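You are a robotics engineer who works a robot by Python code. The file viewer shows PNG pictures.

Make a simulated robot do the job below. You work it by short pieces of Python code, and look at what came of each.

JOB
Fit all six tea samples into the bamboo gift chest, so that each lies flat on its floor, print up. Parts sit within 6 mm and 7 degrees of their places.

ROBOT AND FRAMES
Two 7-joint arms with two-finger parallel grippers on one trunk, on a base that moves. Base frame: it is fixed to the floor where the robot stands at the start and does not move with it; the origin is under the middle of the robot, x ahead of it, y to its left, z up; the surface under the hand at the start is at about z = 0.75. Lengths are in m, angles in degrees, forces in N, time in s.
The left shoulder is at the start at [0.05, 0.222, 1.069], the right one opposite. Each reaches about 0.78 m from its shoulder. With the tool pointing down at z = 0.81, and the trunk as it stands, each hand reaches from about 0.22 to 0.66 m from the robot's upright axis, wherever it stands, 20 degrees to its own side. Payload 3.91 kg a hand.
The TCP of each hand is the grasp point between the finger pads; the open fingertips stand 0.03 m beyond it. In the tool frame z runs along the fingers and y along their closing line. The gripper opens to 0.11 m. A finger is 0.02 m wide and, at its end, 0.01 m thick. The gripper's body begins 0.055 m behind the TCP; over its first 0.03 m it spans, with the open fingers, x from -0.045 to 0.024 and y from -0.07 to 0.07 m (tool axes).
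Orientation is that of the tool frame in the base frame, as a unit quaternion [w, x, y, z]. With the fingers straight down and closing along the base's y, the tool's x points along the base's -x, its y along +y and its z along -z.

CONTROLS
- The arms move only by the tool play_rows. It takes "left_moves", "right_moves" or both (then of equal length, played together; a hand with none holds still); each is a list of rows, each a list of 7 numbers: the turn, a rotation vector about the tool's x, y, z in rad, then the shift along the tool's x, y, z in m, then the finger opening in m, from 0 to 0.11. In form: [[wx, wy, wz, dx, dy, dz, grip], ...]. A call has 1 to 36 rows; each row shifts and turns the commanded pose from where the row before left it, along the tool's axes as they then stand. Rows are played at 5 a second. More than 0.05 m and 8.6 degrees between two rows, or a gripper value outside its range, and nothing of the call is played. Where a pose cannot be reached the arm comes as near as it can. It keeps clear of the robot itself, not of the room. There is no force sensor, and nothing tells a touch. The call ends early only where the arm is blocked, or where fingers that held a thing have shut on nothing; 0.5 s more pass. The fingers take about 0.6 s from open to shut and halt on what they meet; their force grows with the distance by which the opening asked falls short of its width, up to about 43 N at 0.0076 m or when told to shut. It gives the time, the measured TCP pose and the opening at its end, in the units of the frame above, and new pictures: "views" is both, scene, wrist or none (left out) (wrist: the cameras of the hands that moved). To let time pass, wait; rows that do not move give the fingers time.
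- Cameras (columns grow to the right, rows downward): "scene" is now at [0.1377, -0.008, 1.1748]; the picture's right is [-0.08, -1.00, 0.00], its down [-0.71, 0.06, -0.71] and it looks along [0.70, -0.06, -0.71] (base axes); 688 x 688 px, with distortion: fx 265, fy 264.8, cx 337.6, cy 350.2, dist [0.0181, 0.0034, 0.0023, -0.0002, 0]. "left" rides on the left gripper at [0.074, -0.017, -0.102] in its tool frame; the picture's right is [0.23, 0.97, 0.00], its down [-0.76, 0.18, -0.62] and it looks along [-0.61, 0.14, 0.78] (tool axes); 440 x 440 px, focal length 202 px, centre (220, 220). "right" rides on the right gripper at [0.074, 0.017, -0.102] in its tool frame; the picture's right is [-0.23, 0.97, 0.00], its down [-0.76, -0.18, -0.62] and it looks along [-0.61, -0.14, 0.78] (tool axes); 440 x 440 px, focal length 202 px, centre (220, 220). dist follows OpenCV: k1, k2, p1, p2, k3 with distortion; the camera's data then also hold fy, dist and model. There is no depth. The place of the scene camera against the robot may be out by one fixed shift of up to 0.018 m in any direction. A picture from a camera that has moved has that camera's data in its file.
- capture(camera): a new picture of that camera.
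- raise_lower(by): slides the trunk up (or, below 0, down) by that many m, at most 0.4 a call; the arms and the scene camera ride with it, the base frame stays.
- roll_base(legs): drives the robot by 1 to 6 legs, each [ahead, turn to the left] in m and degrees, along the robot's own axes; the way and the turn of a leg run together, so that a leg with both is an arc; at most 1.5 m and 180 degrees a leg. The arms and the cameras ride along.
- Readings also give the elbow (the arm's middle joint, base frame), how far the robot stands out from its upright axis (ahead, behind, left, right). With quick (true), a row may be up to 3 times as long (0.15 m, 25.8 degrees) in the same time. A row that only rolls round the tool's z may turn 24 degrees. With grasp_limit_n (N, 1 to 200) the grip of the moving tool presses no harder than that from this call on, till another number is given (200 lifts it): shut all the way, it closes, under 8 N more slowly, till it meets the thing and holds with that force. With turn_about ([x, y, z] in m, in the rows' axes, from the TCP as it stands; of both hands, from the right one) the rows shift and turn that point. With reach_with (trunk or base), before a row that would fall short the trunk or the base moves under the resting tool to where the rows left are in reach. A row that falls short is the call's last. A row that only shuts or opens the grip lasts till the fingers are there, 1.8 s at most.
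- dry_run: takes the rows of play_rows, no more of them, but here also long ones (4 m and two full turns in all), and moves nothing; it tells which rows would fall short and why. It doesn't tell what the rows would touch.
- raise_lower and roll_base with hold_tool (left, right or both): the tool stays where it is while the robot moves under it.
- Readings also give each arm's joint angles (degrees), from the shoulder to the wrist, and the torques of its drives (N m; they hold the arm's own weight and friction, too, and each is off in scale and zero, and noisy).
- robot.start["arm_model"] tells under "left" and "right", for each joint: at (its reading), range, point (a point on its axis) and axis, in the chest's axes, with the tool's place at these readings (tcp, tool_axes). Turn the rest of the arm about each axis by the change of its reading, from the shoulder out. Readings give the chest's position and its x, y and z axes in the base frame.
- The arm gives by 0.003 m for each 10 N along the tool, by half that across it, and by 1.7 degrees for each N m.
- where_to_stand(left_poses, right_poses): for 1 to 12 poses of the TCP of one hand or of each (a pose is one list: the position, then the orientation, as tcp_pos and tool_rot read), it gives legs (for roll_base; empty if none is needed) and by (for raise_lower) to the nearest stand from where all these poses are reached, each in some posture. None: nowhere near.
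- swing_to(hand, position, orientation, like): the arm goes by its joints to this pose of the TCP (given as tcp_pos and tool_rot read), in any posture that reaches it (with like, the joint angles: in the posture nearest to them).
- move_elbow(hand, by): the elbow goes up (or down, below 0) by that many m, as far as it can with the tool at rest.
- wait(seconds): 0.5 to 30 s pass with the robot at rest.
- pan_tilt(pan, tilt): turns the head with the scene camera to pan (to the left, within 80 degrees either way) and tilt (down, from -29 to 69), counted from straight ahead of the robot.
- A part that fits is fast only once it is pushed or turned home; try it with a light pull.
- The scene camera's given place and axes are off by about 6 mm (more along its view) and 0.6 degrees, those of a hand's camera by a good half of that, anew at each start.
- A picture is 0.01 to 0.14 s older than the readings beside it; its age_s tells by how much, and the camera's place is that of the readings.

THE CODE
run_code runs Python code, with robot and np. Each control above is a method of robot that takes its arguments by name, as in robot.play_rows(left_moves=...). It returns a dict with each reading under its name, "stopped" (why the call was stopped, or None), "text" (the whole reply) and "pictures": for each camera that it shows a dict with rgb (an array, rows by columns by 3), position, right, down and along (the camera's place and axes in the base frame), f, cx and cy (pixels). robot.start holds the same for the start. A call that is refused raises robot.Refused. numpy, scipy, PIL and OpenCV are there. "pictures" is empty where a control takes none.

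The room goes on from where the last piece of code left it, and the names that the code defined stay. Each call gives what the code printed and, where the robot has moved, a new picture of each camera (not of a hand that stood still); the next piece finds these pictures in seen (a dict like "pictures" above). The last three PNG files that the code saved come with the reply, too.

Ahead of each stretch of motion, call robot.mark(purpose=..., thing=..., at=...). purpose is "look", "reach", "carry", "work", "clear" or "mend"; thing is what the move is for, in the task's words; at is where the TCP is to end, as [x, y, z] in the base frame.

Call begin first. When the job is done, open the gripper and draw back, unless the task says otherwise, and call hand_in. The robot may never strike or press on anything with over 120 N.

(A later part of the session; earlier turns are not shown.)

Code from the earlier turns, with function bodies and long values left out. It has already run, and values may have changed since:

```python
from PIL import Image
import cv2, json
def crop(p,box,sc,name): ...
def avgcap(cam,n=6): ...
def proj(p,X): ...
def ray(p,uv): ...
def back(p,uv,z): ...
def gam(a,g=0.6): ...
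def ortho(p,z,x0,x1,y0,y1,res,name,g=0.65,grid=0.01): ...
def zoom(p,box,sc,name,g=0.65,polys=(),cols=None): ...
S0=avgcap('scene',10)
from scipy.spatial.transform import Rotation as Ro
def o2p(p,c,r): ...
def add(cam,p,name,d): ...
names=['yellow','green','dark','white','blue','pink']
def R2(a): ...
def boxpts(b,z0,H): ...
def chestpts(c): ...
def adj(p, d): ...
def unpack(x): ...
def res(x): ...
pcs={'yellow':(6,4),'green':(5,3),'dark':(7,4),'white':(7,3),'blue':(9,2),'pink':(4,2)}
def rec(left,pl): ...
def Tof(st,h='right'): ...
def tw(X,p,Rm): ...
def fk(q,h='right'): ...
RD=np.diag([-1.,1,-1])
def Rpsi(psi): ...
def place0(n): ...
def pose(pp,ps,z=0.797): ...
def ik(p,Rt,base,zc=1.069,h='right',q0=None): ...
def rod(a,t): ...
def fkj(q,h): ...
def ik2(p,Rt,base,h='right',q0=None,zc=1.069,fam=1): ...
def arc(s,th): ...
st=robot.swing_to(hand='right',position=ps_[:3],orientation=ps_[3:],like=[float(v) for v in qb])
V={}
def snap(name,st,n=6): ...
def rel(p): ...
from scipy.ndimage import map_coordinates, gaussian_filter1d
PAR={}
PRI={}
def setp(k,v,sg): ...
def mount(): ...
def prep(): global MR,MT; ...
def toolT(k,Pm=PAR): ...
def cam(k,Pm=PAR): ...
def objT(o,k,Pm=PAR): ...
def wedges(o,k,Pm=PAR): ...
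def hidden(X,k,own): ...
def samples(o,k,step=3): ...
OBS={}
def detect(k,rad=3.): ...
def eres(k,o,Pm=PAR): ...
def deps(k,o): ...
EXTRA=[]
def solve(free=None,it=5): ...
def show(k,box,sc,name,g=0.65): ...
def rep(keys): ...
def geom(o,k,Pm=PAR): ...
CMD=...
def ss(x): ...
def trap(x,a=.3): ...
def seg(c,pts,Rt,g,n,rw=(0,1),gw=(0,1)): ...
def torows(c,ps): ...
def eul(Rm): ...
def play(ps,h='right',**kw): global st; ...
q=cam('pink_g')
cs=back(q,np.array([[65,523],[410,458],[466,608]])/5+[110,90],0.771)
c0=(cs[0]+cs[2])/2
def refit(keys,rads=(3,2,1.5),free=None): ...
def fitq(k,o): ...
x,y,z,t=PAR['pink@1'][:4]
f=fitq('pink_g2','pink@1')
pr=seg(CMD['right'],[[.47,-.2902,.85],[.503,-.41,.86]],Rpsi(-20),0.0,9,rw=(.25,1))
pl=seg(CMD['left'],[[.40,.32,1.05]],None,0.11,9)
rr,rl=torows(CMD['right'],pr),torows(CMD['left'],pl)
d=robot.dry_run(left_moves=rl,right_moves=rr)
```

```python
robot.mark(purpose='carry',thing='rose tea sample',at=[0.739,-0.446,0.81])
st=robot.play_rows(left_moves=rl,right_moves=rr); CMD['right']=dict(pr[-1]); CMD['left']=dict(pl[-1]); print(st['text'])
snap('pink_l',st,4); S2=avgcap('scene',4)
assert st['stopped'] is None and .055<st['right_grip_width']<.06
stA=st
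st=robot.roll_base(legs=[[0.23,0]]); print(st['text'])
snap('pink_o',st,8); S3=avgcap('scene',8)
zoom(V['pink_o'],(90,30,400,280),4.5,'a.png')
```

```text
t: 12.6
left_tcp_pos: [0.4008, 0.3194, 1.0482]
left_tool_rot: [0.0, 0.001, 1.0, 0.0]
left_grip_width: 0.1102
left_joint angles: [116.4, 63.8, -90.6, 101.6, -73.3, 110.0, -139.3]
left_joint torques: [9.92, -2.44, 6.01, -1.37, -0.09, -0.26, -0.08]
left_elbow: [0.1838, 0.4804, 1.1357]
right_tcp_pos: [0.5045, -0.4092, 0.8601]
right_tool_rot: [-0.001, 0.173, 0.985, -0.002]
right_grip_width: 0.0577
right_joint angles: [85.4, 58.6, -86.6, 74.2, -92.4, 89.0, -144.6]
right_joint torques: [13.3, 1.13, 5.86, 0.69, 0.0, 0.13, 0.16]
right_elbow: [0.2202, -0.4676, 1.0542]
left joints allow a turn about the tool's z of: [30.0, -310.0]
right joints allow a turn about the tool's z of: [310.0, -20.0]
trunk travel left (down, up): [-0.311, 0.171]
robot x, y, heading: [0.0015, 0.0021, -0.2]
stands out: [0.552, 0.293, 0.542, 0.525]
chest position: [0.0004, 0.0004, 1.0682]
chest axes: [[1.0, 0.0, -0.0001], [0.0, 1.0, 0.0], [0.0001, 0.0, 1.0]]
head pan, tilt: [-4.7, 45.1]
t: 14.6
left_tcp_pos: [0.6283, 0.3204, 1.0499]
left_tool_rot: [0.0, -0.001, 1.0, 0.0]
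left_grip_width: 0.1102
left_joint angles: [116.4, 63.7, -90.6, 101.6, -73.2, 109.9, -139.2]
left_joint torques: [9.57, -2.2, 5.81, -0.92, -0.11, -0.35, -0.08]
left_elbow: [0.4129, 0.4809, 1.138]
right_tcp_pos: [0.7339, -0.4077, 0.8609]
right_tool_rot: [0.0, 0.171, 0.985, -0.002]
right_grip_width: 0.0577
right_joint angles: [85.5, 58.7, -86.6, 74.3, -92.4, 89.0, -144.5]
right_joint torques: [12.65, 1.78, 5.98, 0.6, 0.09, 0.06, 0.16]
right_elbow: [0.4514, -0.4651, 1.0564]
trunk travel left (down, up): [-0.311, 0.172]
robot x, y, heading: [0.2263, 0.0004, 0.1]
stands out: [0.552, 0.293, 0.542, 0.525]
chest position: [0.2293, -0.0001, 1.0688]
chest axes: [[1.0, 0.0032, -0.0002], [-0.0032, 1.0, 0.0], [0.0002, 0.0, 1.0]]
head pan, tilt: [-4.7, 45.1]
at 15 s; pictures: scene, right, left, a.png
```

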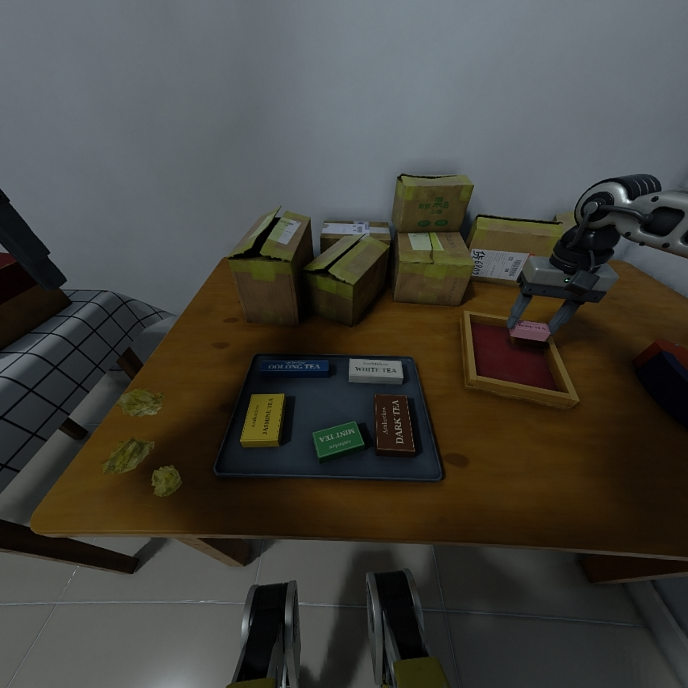

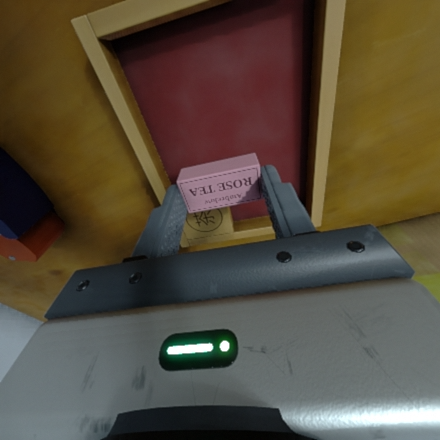

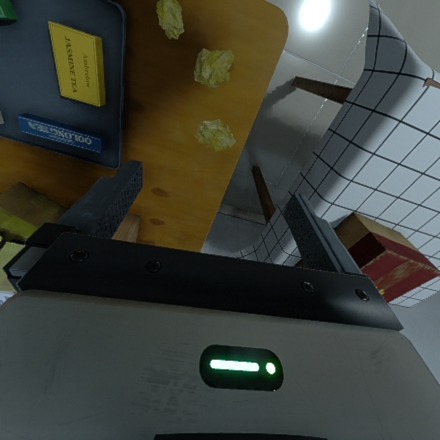

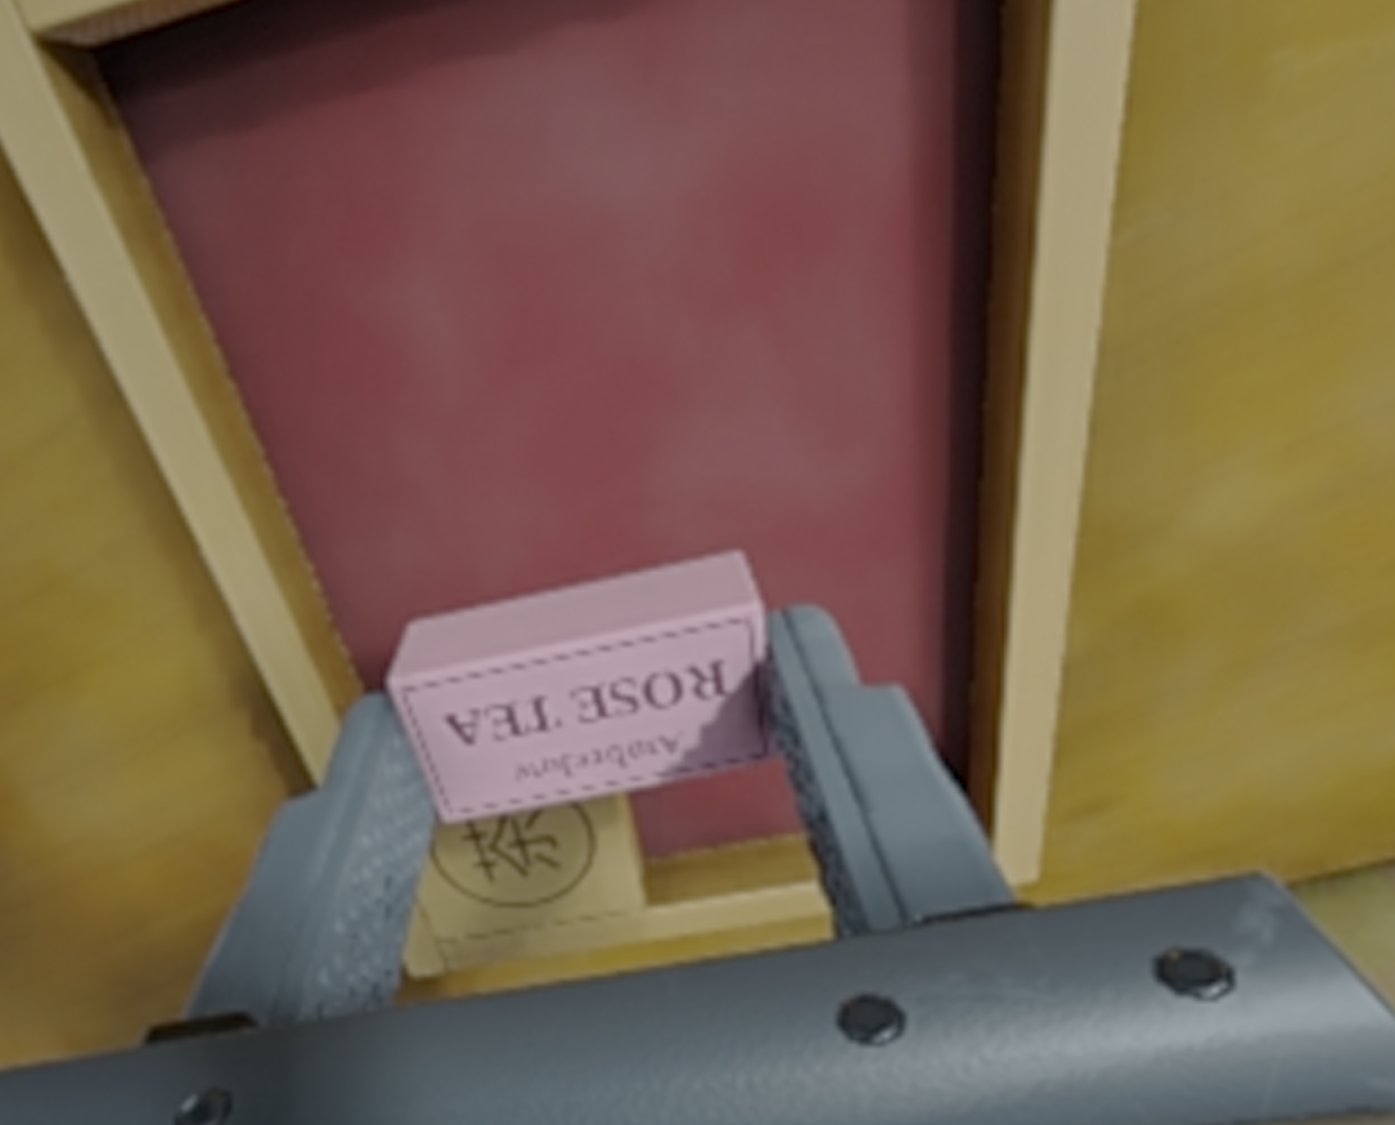

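```python
L1=avgcap('left',6)
_cam=cam
def cam(k,Pm=PAR):
    q=_cam(k,Pm)
    return adj(q,Pm['v:'+k]) if 'T' not in V[k] and 'v:'+k in Pm else q
def deps(k,o):
    n=o.split('@')[0]
    return {o,n,'v:'+k,*(['H'] if n in names else []),*(['mount'] if 'T' in V[k] else [V[k]['cal']])}
def addfix(k,p,cal,objs,occ=()):
    p['cal']=cal; p['objs']=list(objs); p['occ']=list(occ); p['rgbf']=p['rgbf'].astype(np.float32); V[k]=p; setp('v:'+k,np.zeros(6),[.0005]*3+[.001]*3)
def polymask(N,*polys):
    m=np.zeros((N,N),np.uint8)
    for P_ in polys: cv2.fillPoly(m,[np.array(P_,np.int32)],1)
    return m>0
tray=[n+'@0' for n in names if n!='pink']
addfix('S0',S0,'cS0',['chest@0','pink@0','yellow@0','white@0']); S0['mask']=polymask(688,[[492,290],[505,260],[530,260],[515,305],[498,305]])
addfix('S3',S3,'cS0',tray+['chest@0']); S3['mask']=polymask(688,[[503,325],[520,280],[600,280],[552,342],[545,346],[506,342]])
setp('pink@h',[0.0005,0,-.0215,-np.pi/2,0,0],[.005,.0003,.005,.004,.05,.05])
V['pink_c']['objs']=['fing','pink@h']; V['pink_l']['objs']=['pink@h']; V['pink_o']['objs']=['pink@h','chest@0']
V['start']['objs']=['fing','pink@0','yellow@0','green@0','chest@0']
for p in V.values(): p['rgbf']=p['rgbf'].astype(np.float32)
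refit(['S0','S3','pink_c','pink_l','pink_o','start'],(5,3,2,1.5))
rep(['mount','fing','H','chest','chest@0','pink@h','cS0']+names+tray)
show('pink_o',(60,0,370,260),4.5,'a.png'); show('S3',(225,295,595,475),4.5,'b.png')
```

```text
mount [-0.0007  0.0023 -0.0046 -0.0001 -0.0048 -0.0068] +- [0.0002 0.0002 0.0004 0.0015 0.0013 0.0009]
fing [0.0007 0.0096] +- [0.0001 0.0001]
H [0.021] +- [0.0002]
chest [0.1949 0.1525 0.0122 0.0589 0.0602 0.0213] +- [0.0004 0.0003 0.0001 0.0008 0.0003 0.0002]
chest@0 [ 0.7335 -0.396   0.7802 -0.3472  0.     -0.    ] +- [0.0005 0.0004 0.0005 0.0017 0.     0.    ]
pink@h [ 0.0001 -0.     -0.0225 -1.5722 -0.08    0.001 ] +- [0.0003 0.0001 0.0006 0.0032 0.0053 0.0063]
cS0 [-0.0025  0.0028  0.0012 -0.0046 -0.0003 -0.0032] +- [0.0011 0.0009 0.001  0.0015 0.0016 0.0014]
yellow [0.0892 0.0591] +- [0.0004 0.0003]
green [0.0732 0.0434] +- [0.0003 0.0003]
dark [0.0981 0.0563] +- [0.0026 0.0014]
white [0.1047 0.0436] +- [0.0005 0.0005]
blue [0.135  0.0165] +- [0.003  0.0008]
pink [0.0589 0.0287] +- [0.0002 0.0001]
yellow@0 [ 0.613   0.1015  0.7738 -0.0486  0.     -0.    ] +- [0.0009 0.0008 0.001  0.0038 0.     0.    ]
green@0 [ 0.5626 -0.0206  0.7748 -1.3538  0.     -0.    ] +- [0.0007 0.0006 0.0008 0.0047 0.     0.    ]
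dark@0 [ 0.5803 -0.1112  0.7854 -0.1425 -0.      0.    ] +- [0.0053 0.0027 0.0096 0.0051 0.     0.    ]
white@0 [ 0.7046 -0.1058  0.7734 -1.7025  0.      0.    ] +- [0.0012 0.0005 0.0012 0.0066 0.     0.    ]
blue@0 [ 0.7143  0.0546  0.7763 -1.6423 -0.      0.    ] +- [0.0075 0.0015 0.0086 0.0078 0.     0.    ]
at 15 s; pictures: a.png, b.png
```

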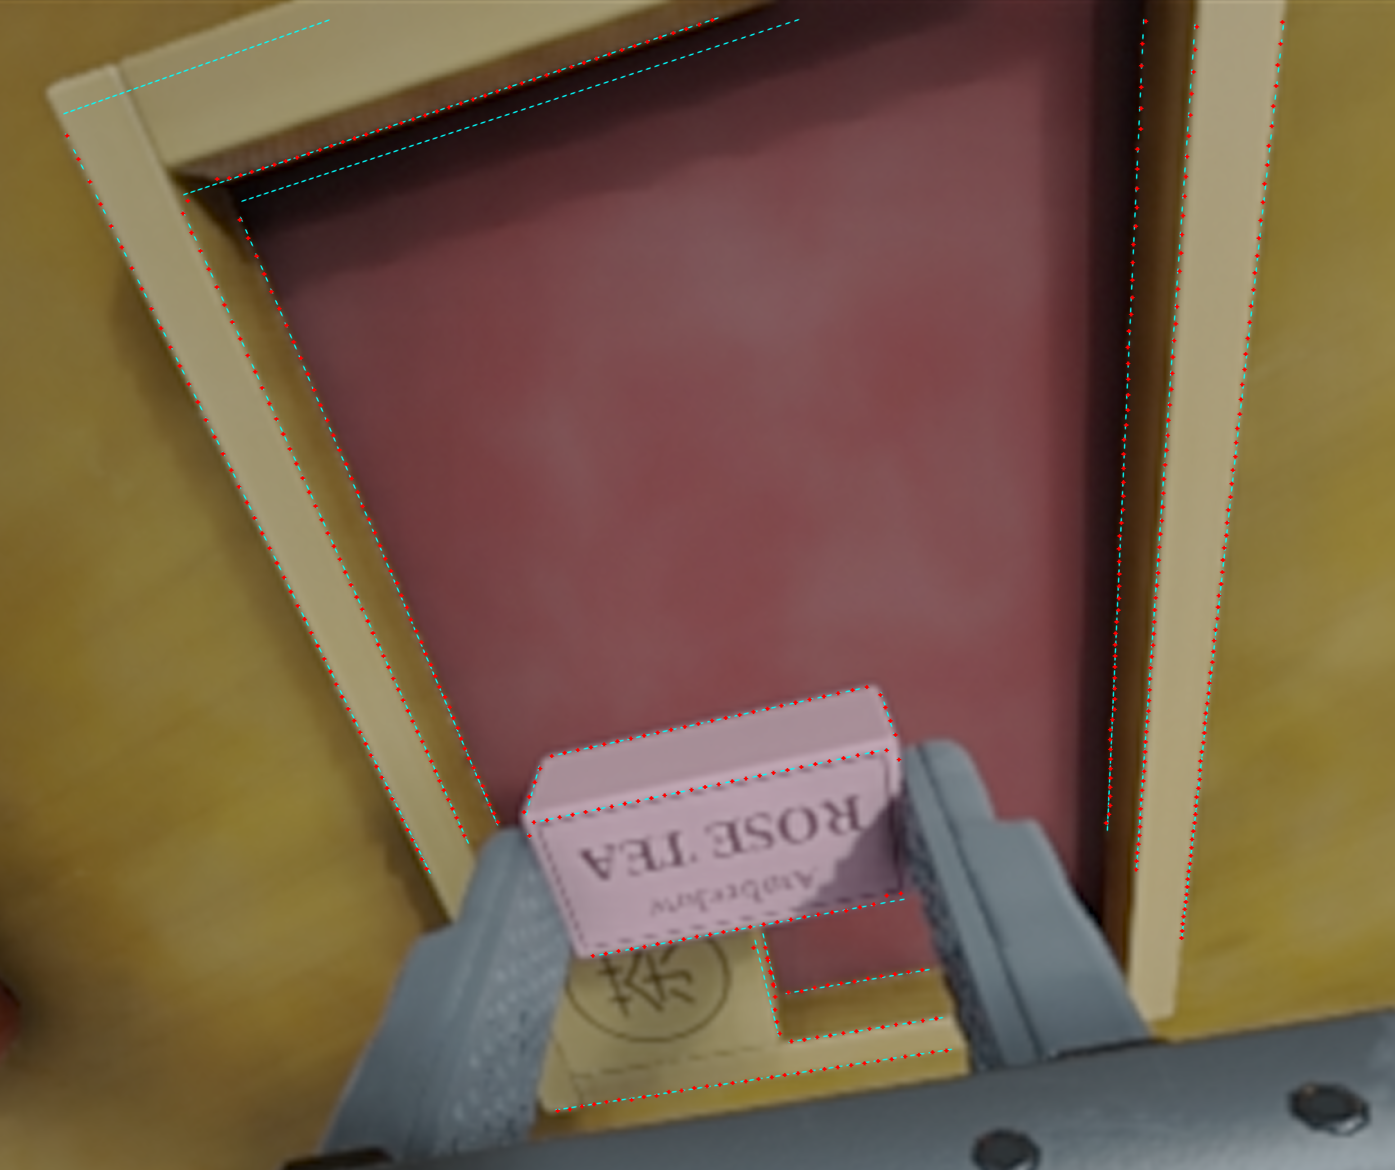

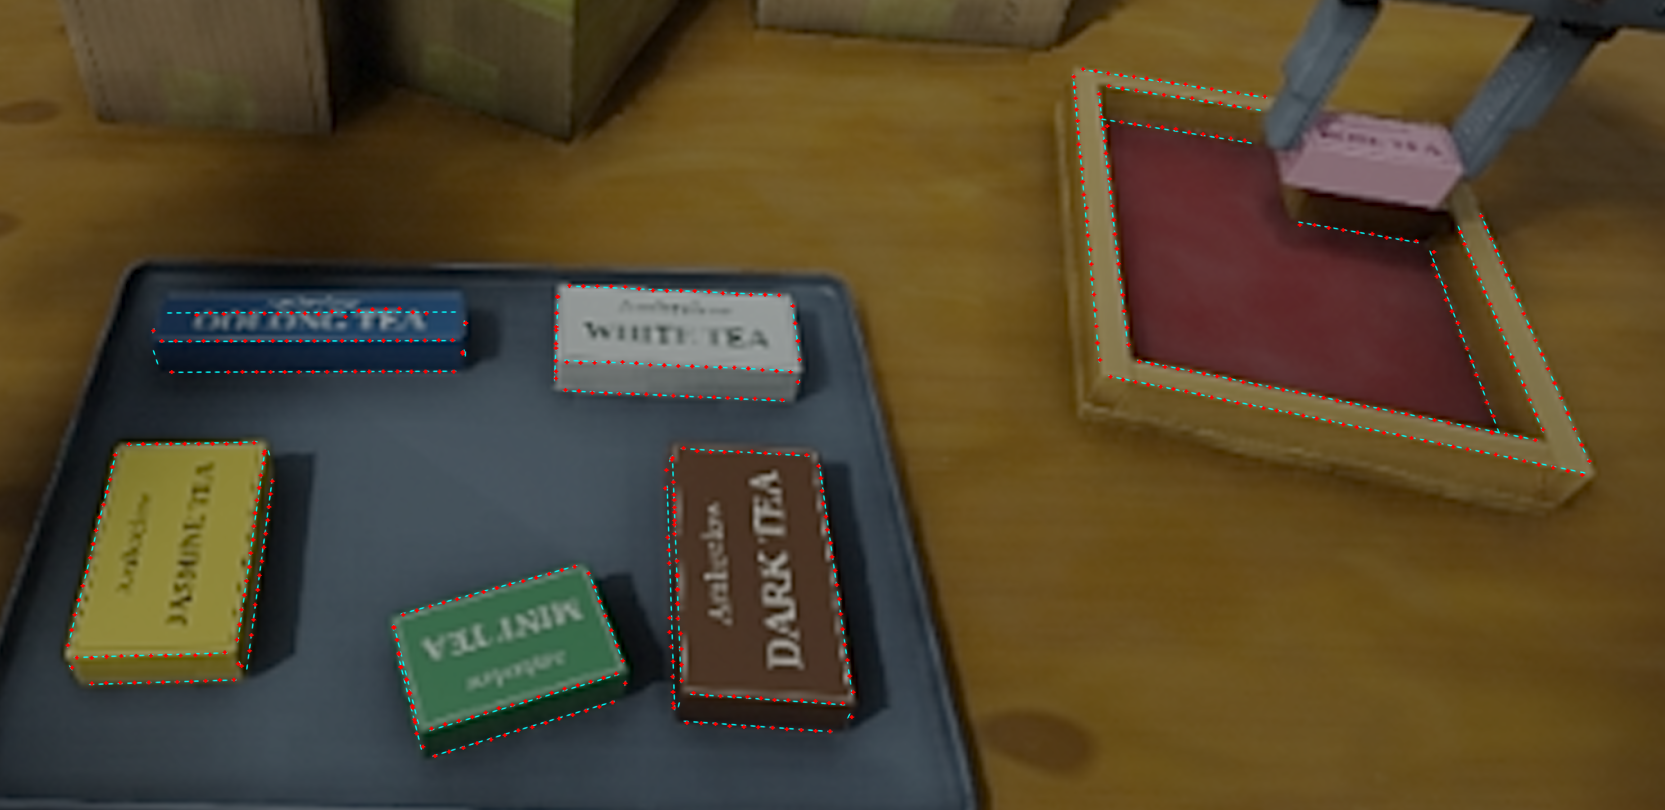

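```python
setp('grid',[.015,.0012],[.0003,.001])
for n in names:
    PAR[n]=np.array(pcs[n])*.015-.0012
    EXTRA.append((lambda n=n:(PAR[n]-(np.array(pcs[n])*PAR['grid'][0]-PAR['grid'][1]))/.0002,{n,'grid'}))
setp('ztray',[.774],[.01])
for o in tray: EXTRA.append((lambda o=o:(PAR[o][2:3]-PAR['ztray'])/.0002,{o,'ztray'}))
PAR['blue@0'][:3]=[.7225,.054,.774]; PAR['dark@0'][:3]=[.5875,-.1145,.774]
PAR['chest'][0]=.1985; PAR['chest@0'][:2]-=R2(-.347)@[.002,0]
refit(['S0','S3','pink_o','start'],(2,2,1.5))
rep(['mount','fing','H','grid','chest','chest@0','pink@h','cS0','v:pink_o']+names+tray)
show('pink_o',(60,0,370,260),4.5,'a.png')
ims=[zoom(V[k],(160,140,290,225),7,'b.png') for k in ('pink_g2','pink_c','pink_l','pink_o')]
Image.fromarray(np.vstack([np.hstack(ims[:2]),np.hstack(ims[2:])])).save('b.png')
```

```text
mount [-0.0007  0.0027 -0.0045  0.0025 -0.0049 -0.0066] +- [0.0002 0.0002 0.0004 0.0015 0.0013 0.0009]
fing [0.0007 0.0096] +- [0.0001 0.0001]
H [0.0211] +- [0.0001]
grid [0.0151 0.0016] +- [0.0001 0.0003]
chest [0.1961 0.1515 0.0119 0.0595 0.0598 0.0214] +- [0.0004 0.0003 0.0001 0.0008 0.0003 0.0002]
chest@0 [ 0.7313 -0.3951  0.7819 -0.3481 -0.     -0.    ] +- [0.0005 0.0004 0.0005 0.0016 0.     0.    ]
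pink@h [-0.0001 -0.     -0.0222 -1.5723 -0.0809  0.0017] +- [0.0003 0.0001 0.0005 0.0032 0.0052 0.0063]
cS0 [-0.0022  0.0051  0.0014 -0.0008  0.0002 -0.0023] +- [0.001  0.0009 0.0009 0.0015 0.0016 0.0013]
v:pink_o [ 0.      0.0001 -0.      0.0003  0.     -0.0004] +- [0.0003 0.0003 0.0003 0.0011 0.0011 0.0011]
yellow [0.0888 0.0587] +- [0.0003 0.0002]
green [0.0735 0.0434] +- [0.0002 0.0002]
dark [0.1039 0.0585] +- [0.0003 0.0002]
white [0.1039 0.0436] +- [0.0003 0.0002]
blue [0.134  0.0286] +- [0.0005 0.0002]
pink [0.0587 0.0286] +- [0.0002 0.0001]
yellow@0 [ 0.6116  0.1005  0.7751 -0.0499  0.     -0.    ] +- [0.0008 0.0008 0.0008 0.0037 0.     0.    ]
green@0 [ 0.5617 -0.021   0.7752 -1.3561 -0.     -0.    ] +- [0.0006 0.0006 0.0008 0.0046 0.     0.    ]
dark@0 [ 0.5867 -0.1146  0.7752 -0.1469  0.      0.    ] +- [0.0006 0.0005 0.0008 0.0051 0.     0.    ]
white@0 [ 0.7026 -0.106   0.7752 -1.704   0.      0.    ] +- [0.0008 0.0005 0.0008 0.0066 0.     0.    ]
blue@0 [ 0.7211  0.0536  0.7752 -1.6456  0.      0.    ] +- [0.001  0.0007 0.0008 0.007  0.     0.    ]
at 15 s; pictures: a.png, b.png
```

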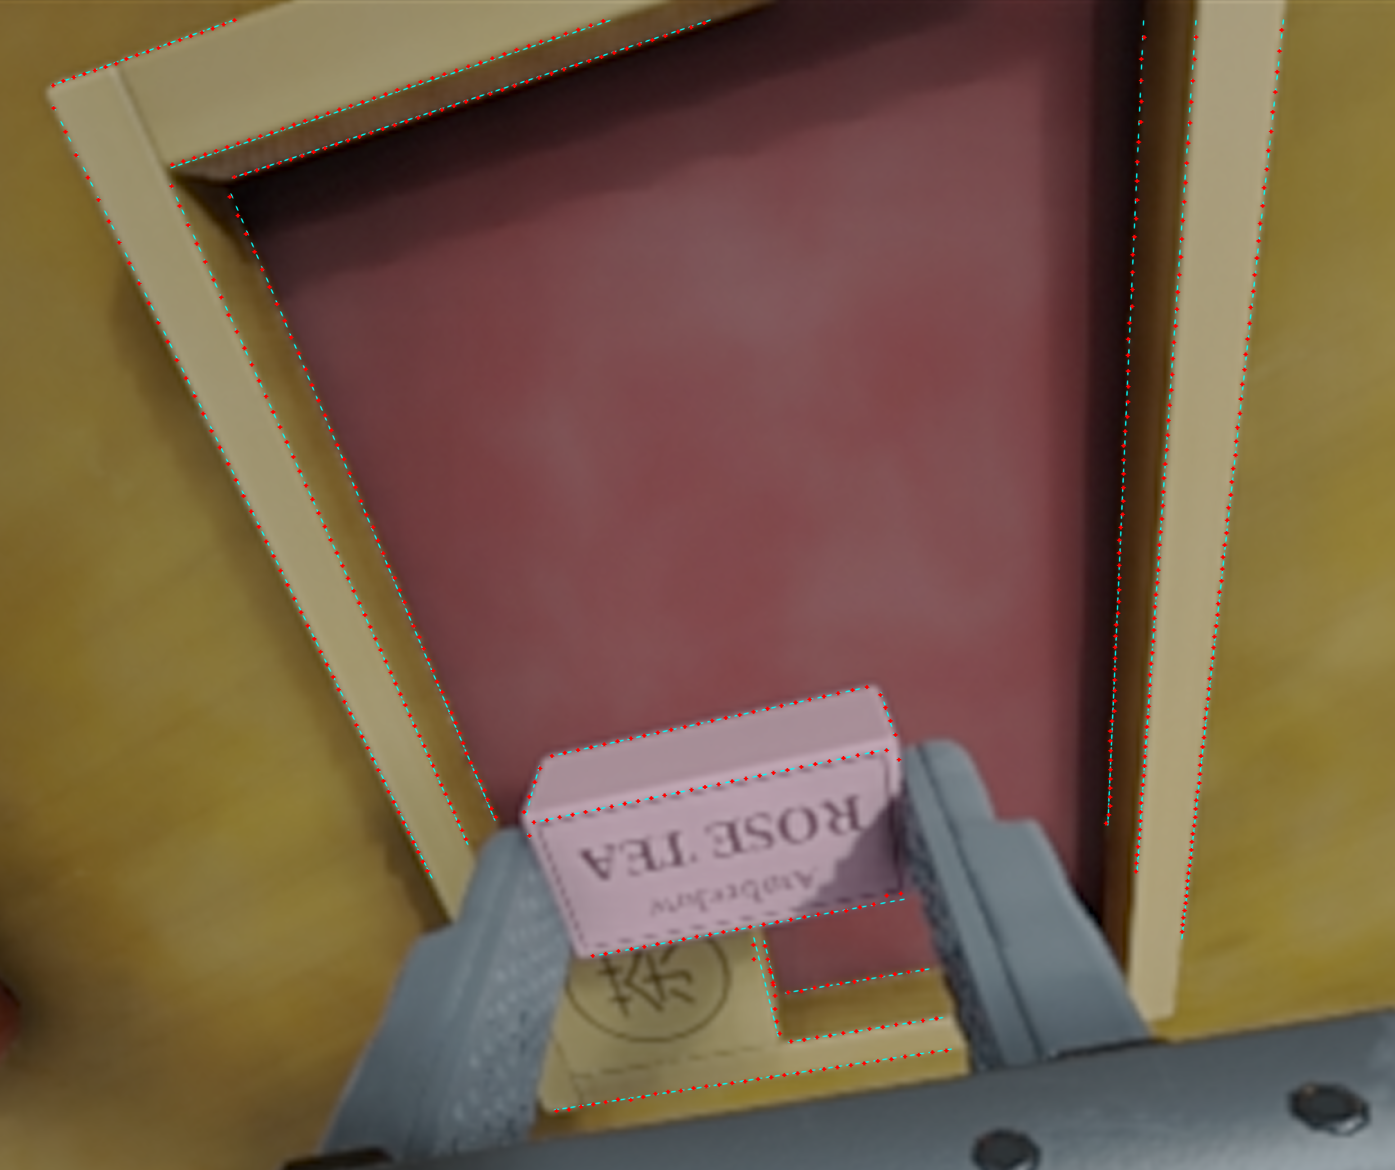

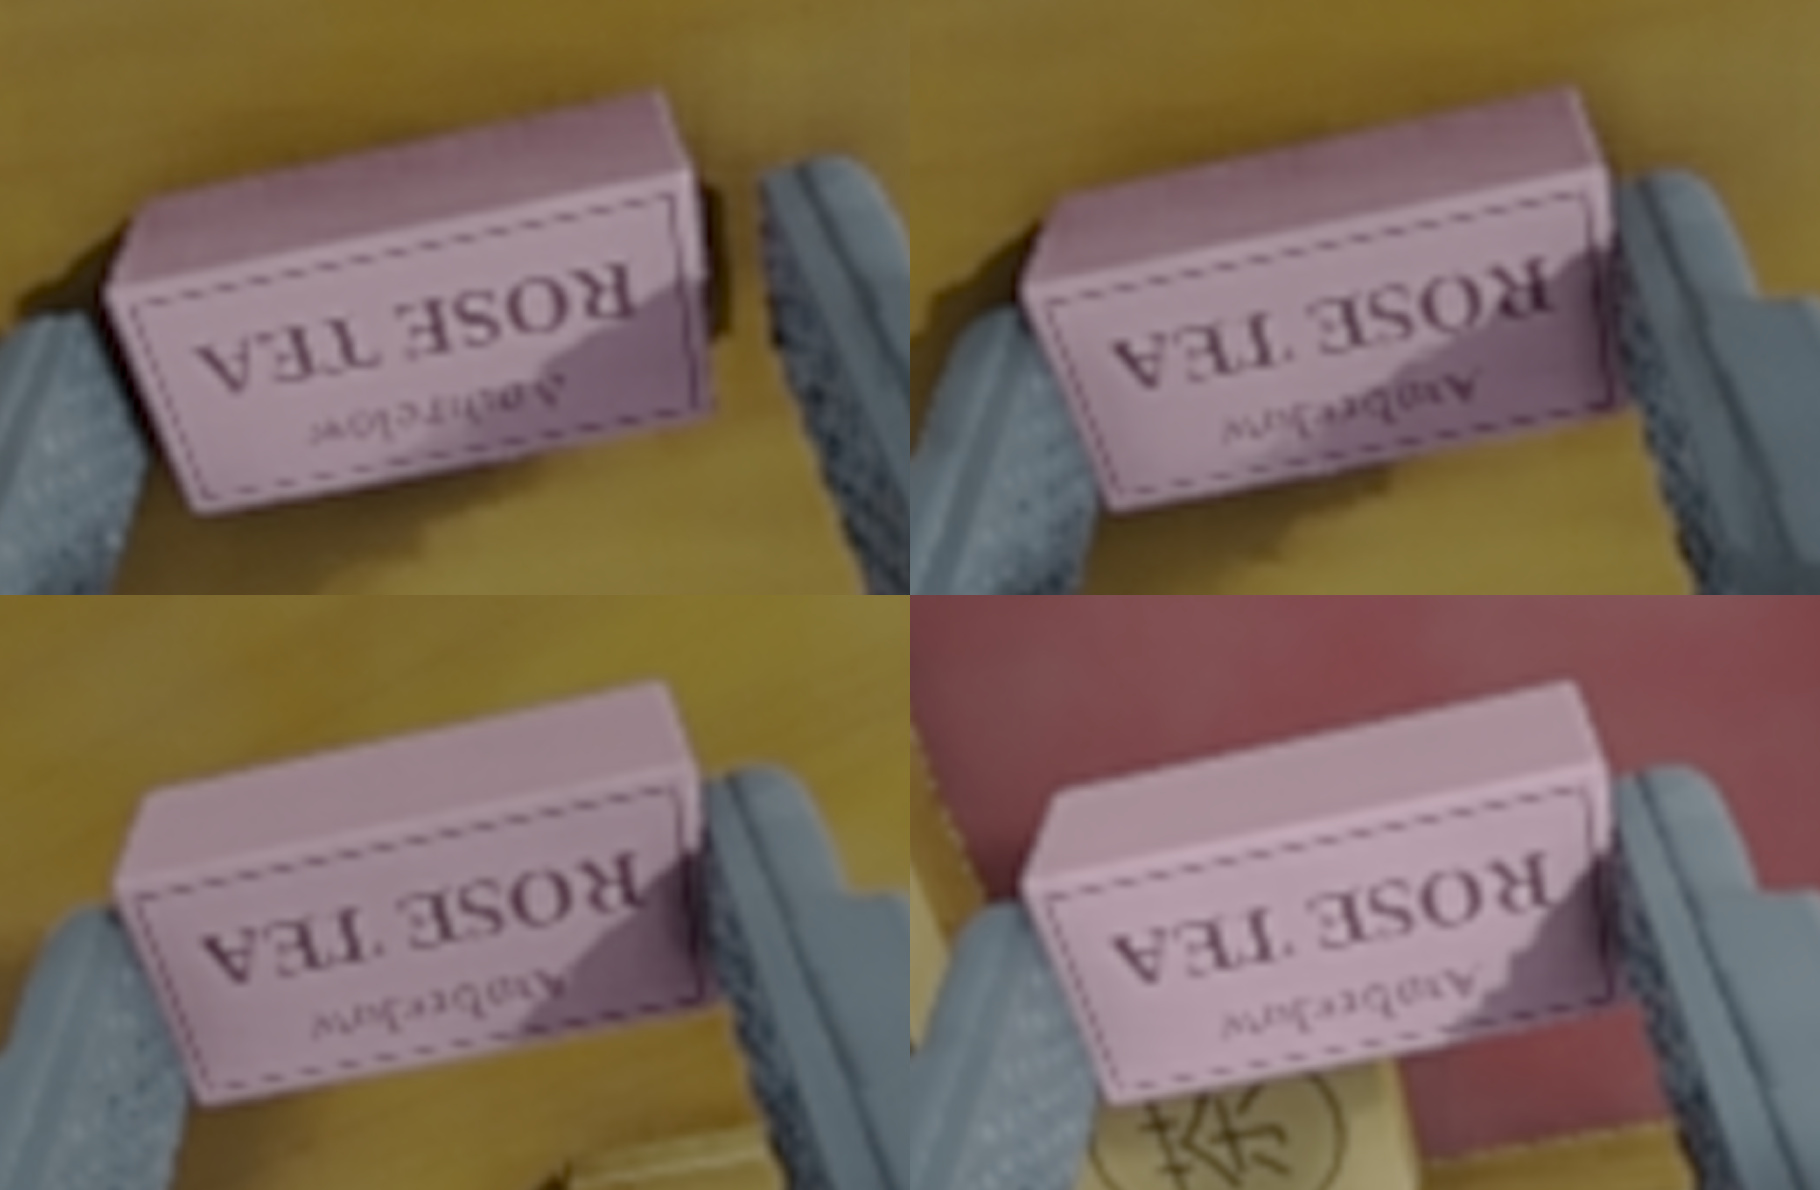

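```python
_geom2=geom
for n in names: setp('in_'+n,[0.055*PAR[n][1]],[.0006])
def geom(o,k,Pm=PAR):
    E,Sd=_geom2(o,k,Pm); n=o.split('@')[0]
    if n in names:
        L,W=Pm[n]/2-Pm['in_'+n][0]; c=[[L,W,0],[L,-W,0],[-L,-W,0],[-L,W,0]]
        E=np.concatenate([E,[[c[i],c[(i+1)%4]] for i in range(4)]])
    return E,Sd
def deps(k,o):
    n=o.split('@')[0]
    return {o,n,'v:'+k,*(['H','in_'+n] if n in names else []),*(['mount'] if 'T' in V[k] else [V[k]['cal']])}
def detect(k,rad=3.):
    im=V[k]['rgbf']=V[k]['rgbf'].astype(np.float32); s=np.arange(-rad-2,rad+2.01,.25)
    for o in V[k]['objs']:
        nm=o.split('@')[0]; r=[]; sign=1 if nm in('pink','yellow','white') else -1
        far=np.linalg.norm(objT(o,k)[0]-cam(k)['position'])>.3
        for i,f,uv,tg_ in samples(o,k):
            ridge=nm in names and i>=12
            if ridge and far: continue
            n=np.array([-tg_[1],tg_[0]]); pts=uv+s[:,None,None]*n+np.arange(-2.5,2.6,.5)[None,:,None]*tg_
            pr=cv2.remap(im,pts[...,0].astype(np.float32),pts[...,1].astype(np.float32),cv2.INTER_CUBIC).mean(1)
            if ridge: g=sign*gaussian_filter1d(pr.mean(1),2,order=2,mode='nearest')*16
            else: g=np.linalg.norm(gaussian_filter1d(pr,1.6,axis=0,order=1,mode='nearest'),axis=1)*4
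            top=nm in names and i<4 and not far; rd=rad*(.5 if top and rad<=2 else 1)
            pk=[j for j in range(1,len(s)-1) if g[j]>=g[j-1] and g[j]>g[j+1] and abs(s[j])<=rd and g[j]>3.5]
            if not pk: continue
            j=max(pk,key=lambda j:g[j]*np.exp(-(s[j]/rd)**2)); d=s[j]+.25*.5*(g[j-1]-g[j+1])/(g[j-1]-2*g[j]+g[j+1])
            r.append([i,f,*(uv+d*n),*n,min(1,g[j]/12)*(.7 if top else 1)])
        r=np.array(r).reshape(-1,7)
        for i in set(r[:,0]): m=r[:,0]==i; r[m,6]/=np.sqrt(.25**2+m.sum()*.15**2)
        OBS[(k,o)]=r
setp('pink@h',[0.0003,0,-.0215,-np.pi/2,0,0],[.005,.0003,.002,.004,.006,.006])
refit(list(V),(1.5,1.5))
rep(['mount','fing','H','grid','in_pink','pink','chest','chest@0','pink@h','pink@1'])
for k in V:
    if 'T' in V[k]: print(k,toolT(k)[0],eul(toolT(k)[1]),'tcp-est',(Tof(V[k]['st'])[0]-toolT(k)[0])*1e3,'cam-est',(V[k]['position']-toolT(k)[1]@MT-toolT(k)[0])*1e3)
CH='chest@0'
def gaps(o,k,z=0):
    # corners in chest coordinates (mm): u from the near wall, v from the left wall
    t,Rm=objT(o,k); n=o.split('@')[0]; L,W=PAR[n]/2
    X=np.array([[L,W,z],[L,-W,z],[-L,-W,z],[-L,W,z]])@Rm.T+t; tc,Rc=objT(CH,k); X=(X-tc)@Rc
    return np.c_[X[:,0]+PAR['chest'][0]/2,PAR['chest'][1]/2-X[:,1],X[:,2]]*1000
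def goal(o,u,v,dpsi,tip):
    # TCP pose that puts the held box's centre at chest (u,v) [mm], fingertips 'tip' m over the rim
    tc,Rc=objT(CH,None); c=tc+Rc@[u/1000-PAR['chest'][0]/2,PAR['chest'][1]/2-v/1000,0]
    h=PAR[o]; dy=(np.degrees(h[3])+45)%90-45; psi=np.degrees(PAR[CH][3])+dpsi-dy
    xy=c[:2]-R2(np.radians(psi))@h[:2]; return np.r_[xy,c[2]+.03+tip],psi
CMD['right']['p']=CMD['right']['p']+np.r_[(toolT('pink_o')[0]-toolT('pink_l')[0])[:2],0]
A_,B_,_,ba_,bb_,_=PAR['chest']*1000
g,psi=goal('pink@h',A_-ba_-PAR['pink'][1]*500-2,B_-PAR['pink'][0]*500-2,0,.017); print(g,psi,CMD['right']['p'])
robot.mark(purpose='carry',thing='rose tea sample',at=[float(g[0]),float(g[1]),0.813])
play(seg(CMD['right'],[g+[0,0,.025],g],Rpsi(psi),0,5))
snap('pink_p',st)['objs']=['pink@h',CH]; refit(['pink_p']); rep(['mount','chest',CH,'pink@h','v:pink_p']); print(gaps('pink@h','pink_p'),toolT('pink_p')[0]-g)
show('pink_p',(100,0,440,260),4.5,'a.png')
```

```text
mount [-0.0007  0.0027 -0.0044  0.0023 -0.0048 -0.0065] +- [0.0002 0.0002 0.0004 0.0015 0.0013 0.0009]
fing [0.0006 0.0096] +- [0.0001 0.0001]
H [0.021] +- [0.0002]
grid [0.015  0.0014] +- [0.0001 0.0003]
in_pink [0.0023] +- [0.]
pink [0.0586 0.0289] +- [0.0002 0.0001]
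chest [0.1961 0.1514 0.0119 0.0595 0.0597 0.0214] +- [0.0004 0.0003 0.0001 0.0008 0.0003 0.0002]
chest@0 [ 0.7313 -0.3951  0.7819 -0.3481 -0.     -0.    ] +- [0.0005 0.0003 0.0005 0.0016 0.     0.    ]
pink@h [-0.0005  0.0001 -0.0195 -1.572   0.0044  0.0003] +- [0.0003 0.0001 0.0005 0.003  0.0049 0.0048]
pink@1 [ 0.4691 -0.2904  0.7716 -1.6513 -0.      0.    ] +- [0.0003 0.0002 0.0005 0.0025 0.     0.    ]
start [ 0.3778 -0.2722  1.0281] [-0.0118  0.0946  0.0801] tcp-est [-0.4201 -0.1256  0.0365] cam-est [ 0.0865 -0.0446 -0.11  ]
pink_h [ 0.4647 -0.2402  0.8707] [-4.4188  0.1592 -0.0448] tcp-est [ 0.3989 -0.3452  0.1697] cam-est [-0.0201  0.5514 -0.0363]
pink_g [ 0.4678 -0.2404  0.8007] [-4.5176 -1.3217 -0.2689] tcp-est [0.7821 0.2081 0.1521] cam-est [ 0.8132 -0.1561 -0.1849]
pink_h2 [ 0.4719 -0.2917  0.8168] [-3.857   0.1166  0.2272] tcp-est [-0.5401 -0.3248  0.1272] cam-est [0.0752 0.2364 0.2862]
pink_g2 [ 0.4706 -0.2902  0.7924] [-4.4796  0.1863  0.2232] tcp-est [-1.1614  0.1944 -0.5185] cam-est [-0.2751 -0.1991  0.0246]
pink_c [ 0.47   -0.2901  0.7925] [-4.4853  0.1934  0.2323] tcp-est [-0.5213  0.2921 -0.2576] cam-est [ 0.3475 -0.1947  0.1717]
pink_l [ 0.5044 -0.4087  0.8592] [-19.9058  -0.2249   0.0654] tcp-est [ 0.0983 -0.5003  0.8574] cam-est [-0.0655  0.3335 -0.5716]
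pink_o [ 0.7338 -0.4073  0.8608] [-19.6682  -0.2457  -0.055 ] tcp-est [ 0.0794 -0.4422  0.1336] cam-est [-0.1224  0.1465 -0.0345]
[ 0.7373 -0.4447  0.8289] -19.878714542098418 [ 0.7324 -0.4086  0.86  ]
stopped None t 16.0 cmd [ 0.7373 -0.4447  0.8289] [-19.8787   0.       0.    ] 
 meas [0.7383, -0.4425, 0.8291] [-19.6973  -0.2259  -0.0392] grip 0.0577 q [82.0, 58.3, -86.9, 66.5, -92.6, 85.0, -152.0] tq [12.8, 2.19, 5.62, 0.89, 0.04, 0.01, 0.21] chest [0.2298, -0.0001, 1.0688]
mount [-0.0011  0.0026 -0.0043  0.0022 -0.0031 -0.0069] +- [0.0002 0.0002 0.0004 0.0013 0.0012 0.0008]
chest [0.1958 0.1513 0.0119 0.0595 0.0598 0.0214] +- [0.0003 0.0003 0.0001 0.0008 0.0002 0.0002]
chest@0 [ 0.7313 -0.3945  0.7818 -0.3475 -0.      0.    ] +- [0.0004 0.0003 0.0005 0.0013 0.     0.    ]
pink@h [-0.0005  0.0001 -0.0194 -1.5715  0.0059  0.0001] +- [0.0003 0.0001 0.0005 0.0028 0.0046 0.0045]
v:pink_p [-0.0001 -0.0006  0.0003 -0.0006 -0.0001  0.0008] +- [0.0003 0.0002 0.0002 0.0011 0.001  0.001 ]
[[135.5115 147.7457  28.7216]
 [106.5219 147.8439  28.5197]
 [106.3251  89.2759  28.2965]
 [135.3148  89.1777  28.4984]] [0.0014 0.0019 0.0008]
at 16 s; pictures: scene, right, a.png
```

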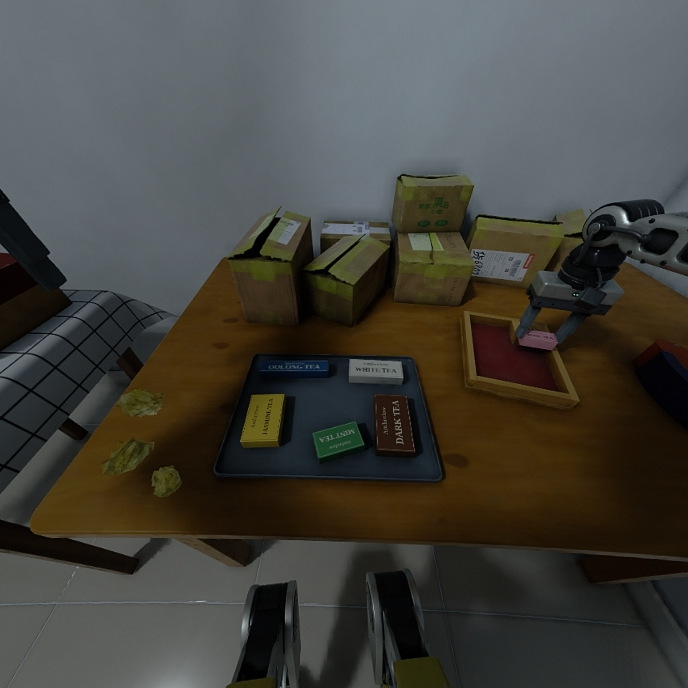

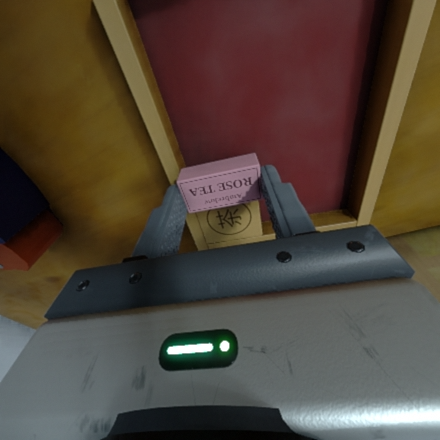

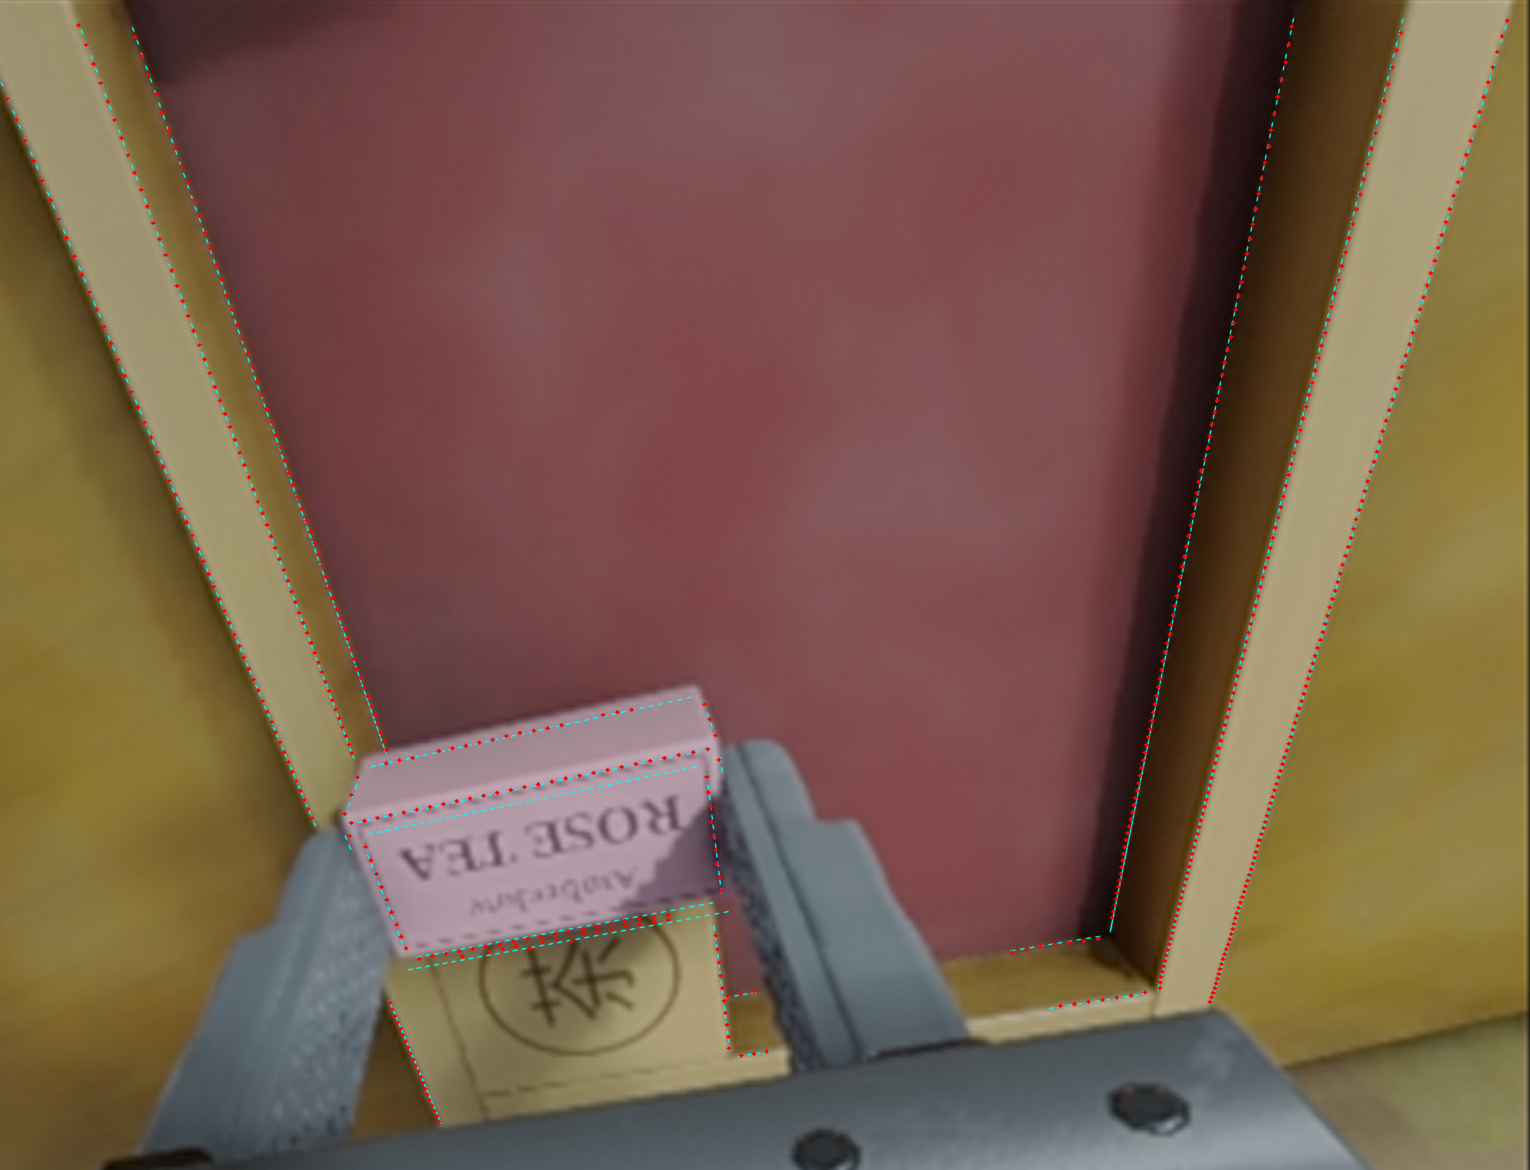

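```python
def tohand(o,k,oh,sg=[.002,.0003,.001,.004,.006,.006]):
    t,Rm=objT(o,k); t0,R0_=toolT(k); R0_=R0_@RD
    v=np.r_[R0_.T@(t-t0),Ro.from_matrix(R0_.T@Rm).as_euler('ZXY')]; v[1]=0; v[3]=np.round(v[3]/(np.pi/2))*np.pi/2; setp(oh,v,sg)
_prep=prep
def prep():
    _prep()
    for k in V:
        if 'T' in V[k]: PRI['v:'+k][1][:3]=.0005
tohand('pink@1','pink_g2','pink@h'); print(PAR['pink@h'])
addfix('S4',avgcap('scene',6),'cS0',[])
refit(list(V),(1.5,1.5)); rep(['mount','fing','H','chest',CH,'pink@h','v:pink_p']); print(gaps('pink@h','pink_p'),toolT('pink_p')[0]-g)
show('pink_p',(150,120,330,260),7,'a.png'); show('pink_g2',(150,120,330,260),7,'b.png'); show('S3',(450,300,590,420),9,'c.png')
```

```text
[-0.0013  0.     -0.0209 -1.5708  0.0039 -0.0032]
mount [-0.0009  0.0026 -0.0044  0.0024 -0.004  -0.0074] +- [0.0002 0.0002 0.0004 0.0013 0.0013 0.0009]
fing [0.0006 0.0096] +- [0.0001 0.0001]
H [0.0213] +- [0.0001]
chest [0.1958 0.1513 0.0119 0.0594 0.0598 0.0214] +- [0.0004 0.0003 0.0001 0.0008 0.0002 0.0002]
chest@0 [ 0.7312 -0.3946  0.7818 -0.3476 -0.      0.    ] +- [0.0005 0.0004 0.0005 0.0014 0.     0.    ]
pink@h [-0.0018  0.     -0.0208 -1.5714  0.0039  0.0008] +- [0.0003 0.0001 0.0004 0.0023 0.0035 0.0041]
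v:pink_p [-0.0002 -0.0007  0.0003 -0.0002 -0.0003  0.0006] +- [0.0004 0.0003 0.0003 0.0011 0.0011 0.001 ]
[[133.9884 147.7427  27.2498]
 [105.5262 147.8396  27.105 ]
 [105.3282  89.4214  26.9424]
 [133.7904  89.3246  27.0872]] [0.0014 0.0018 0.0009]
at 16 s; pictures: a.png, b.png, c.png
```

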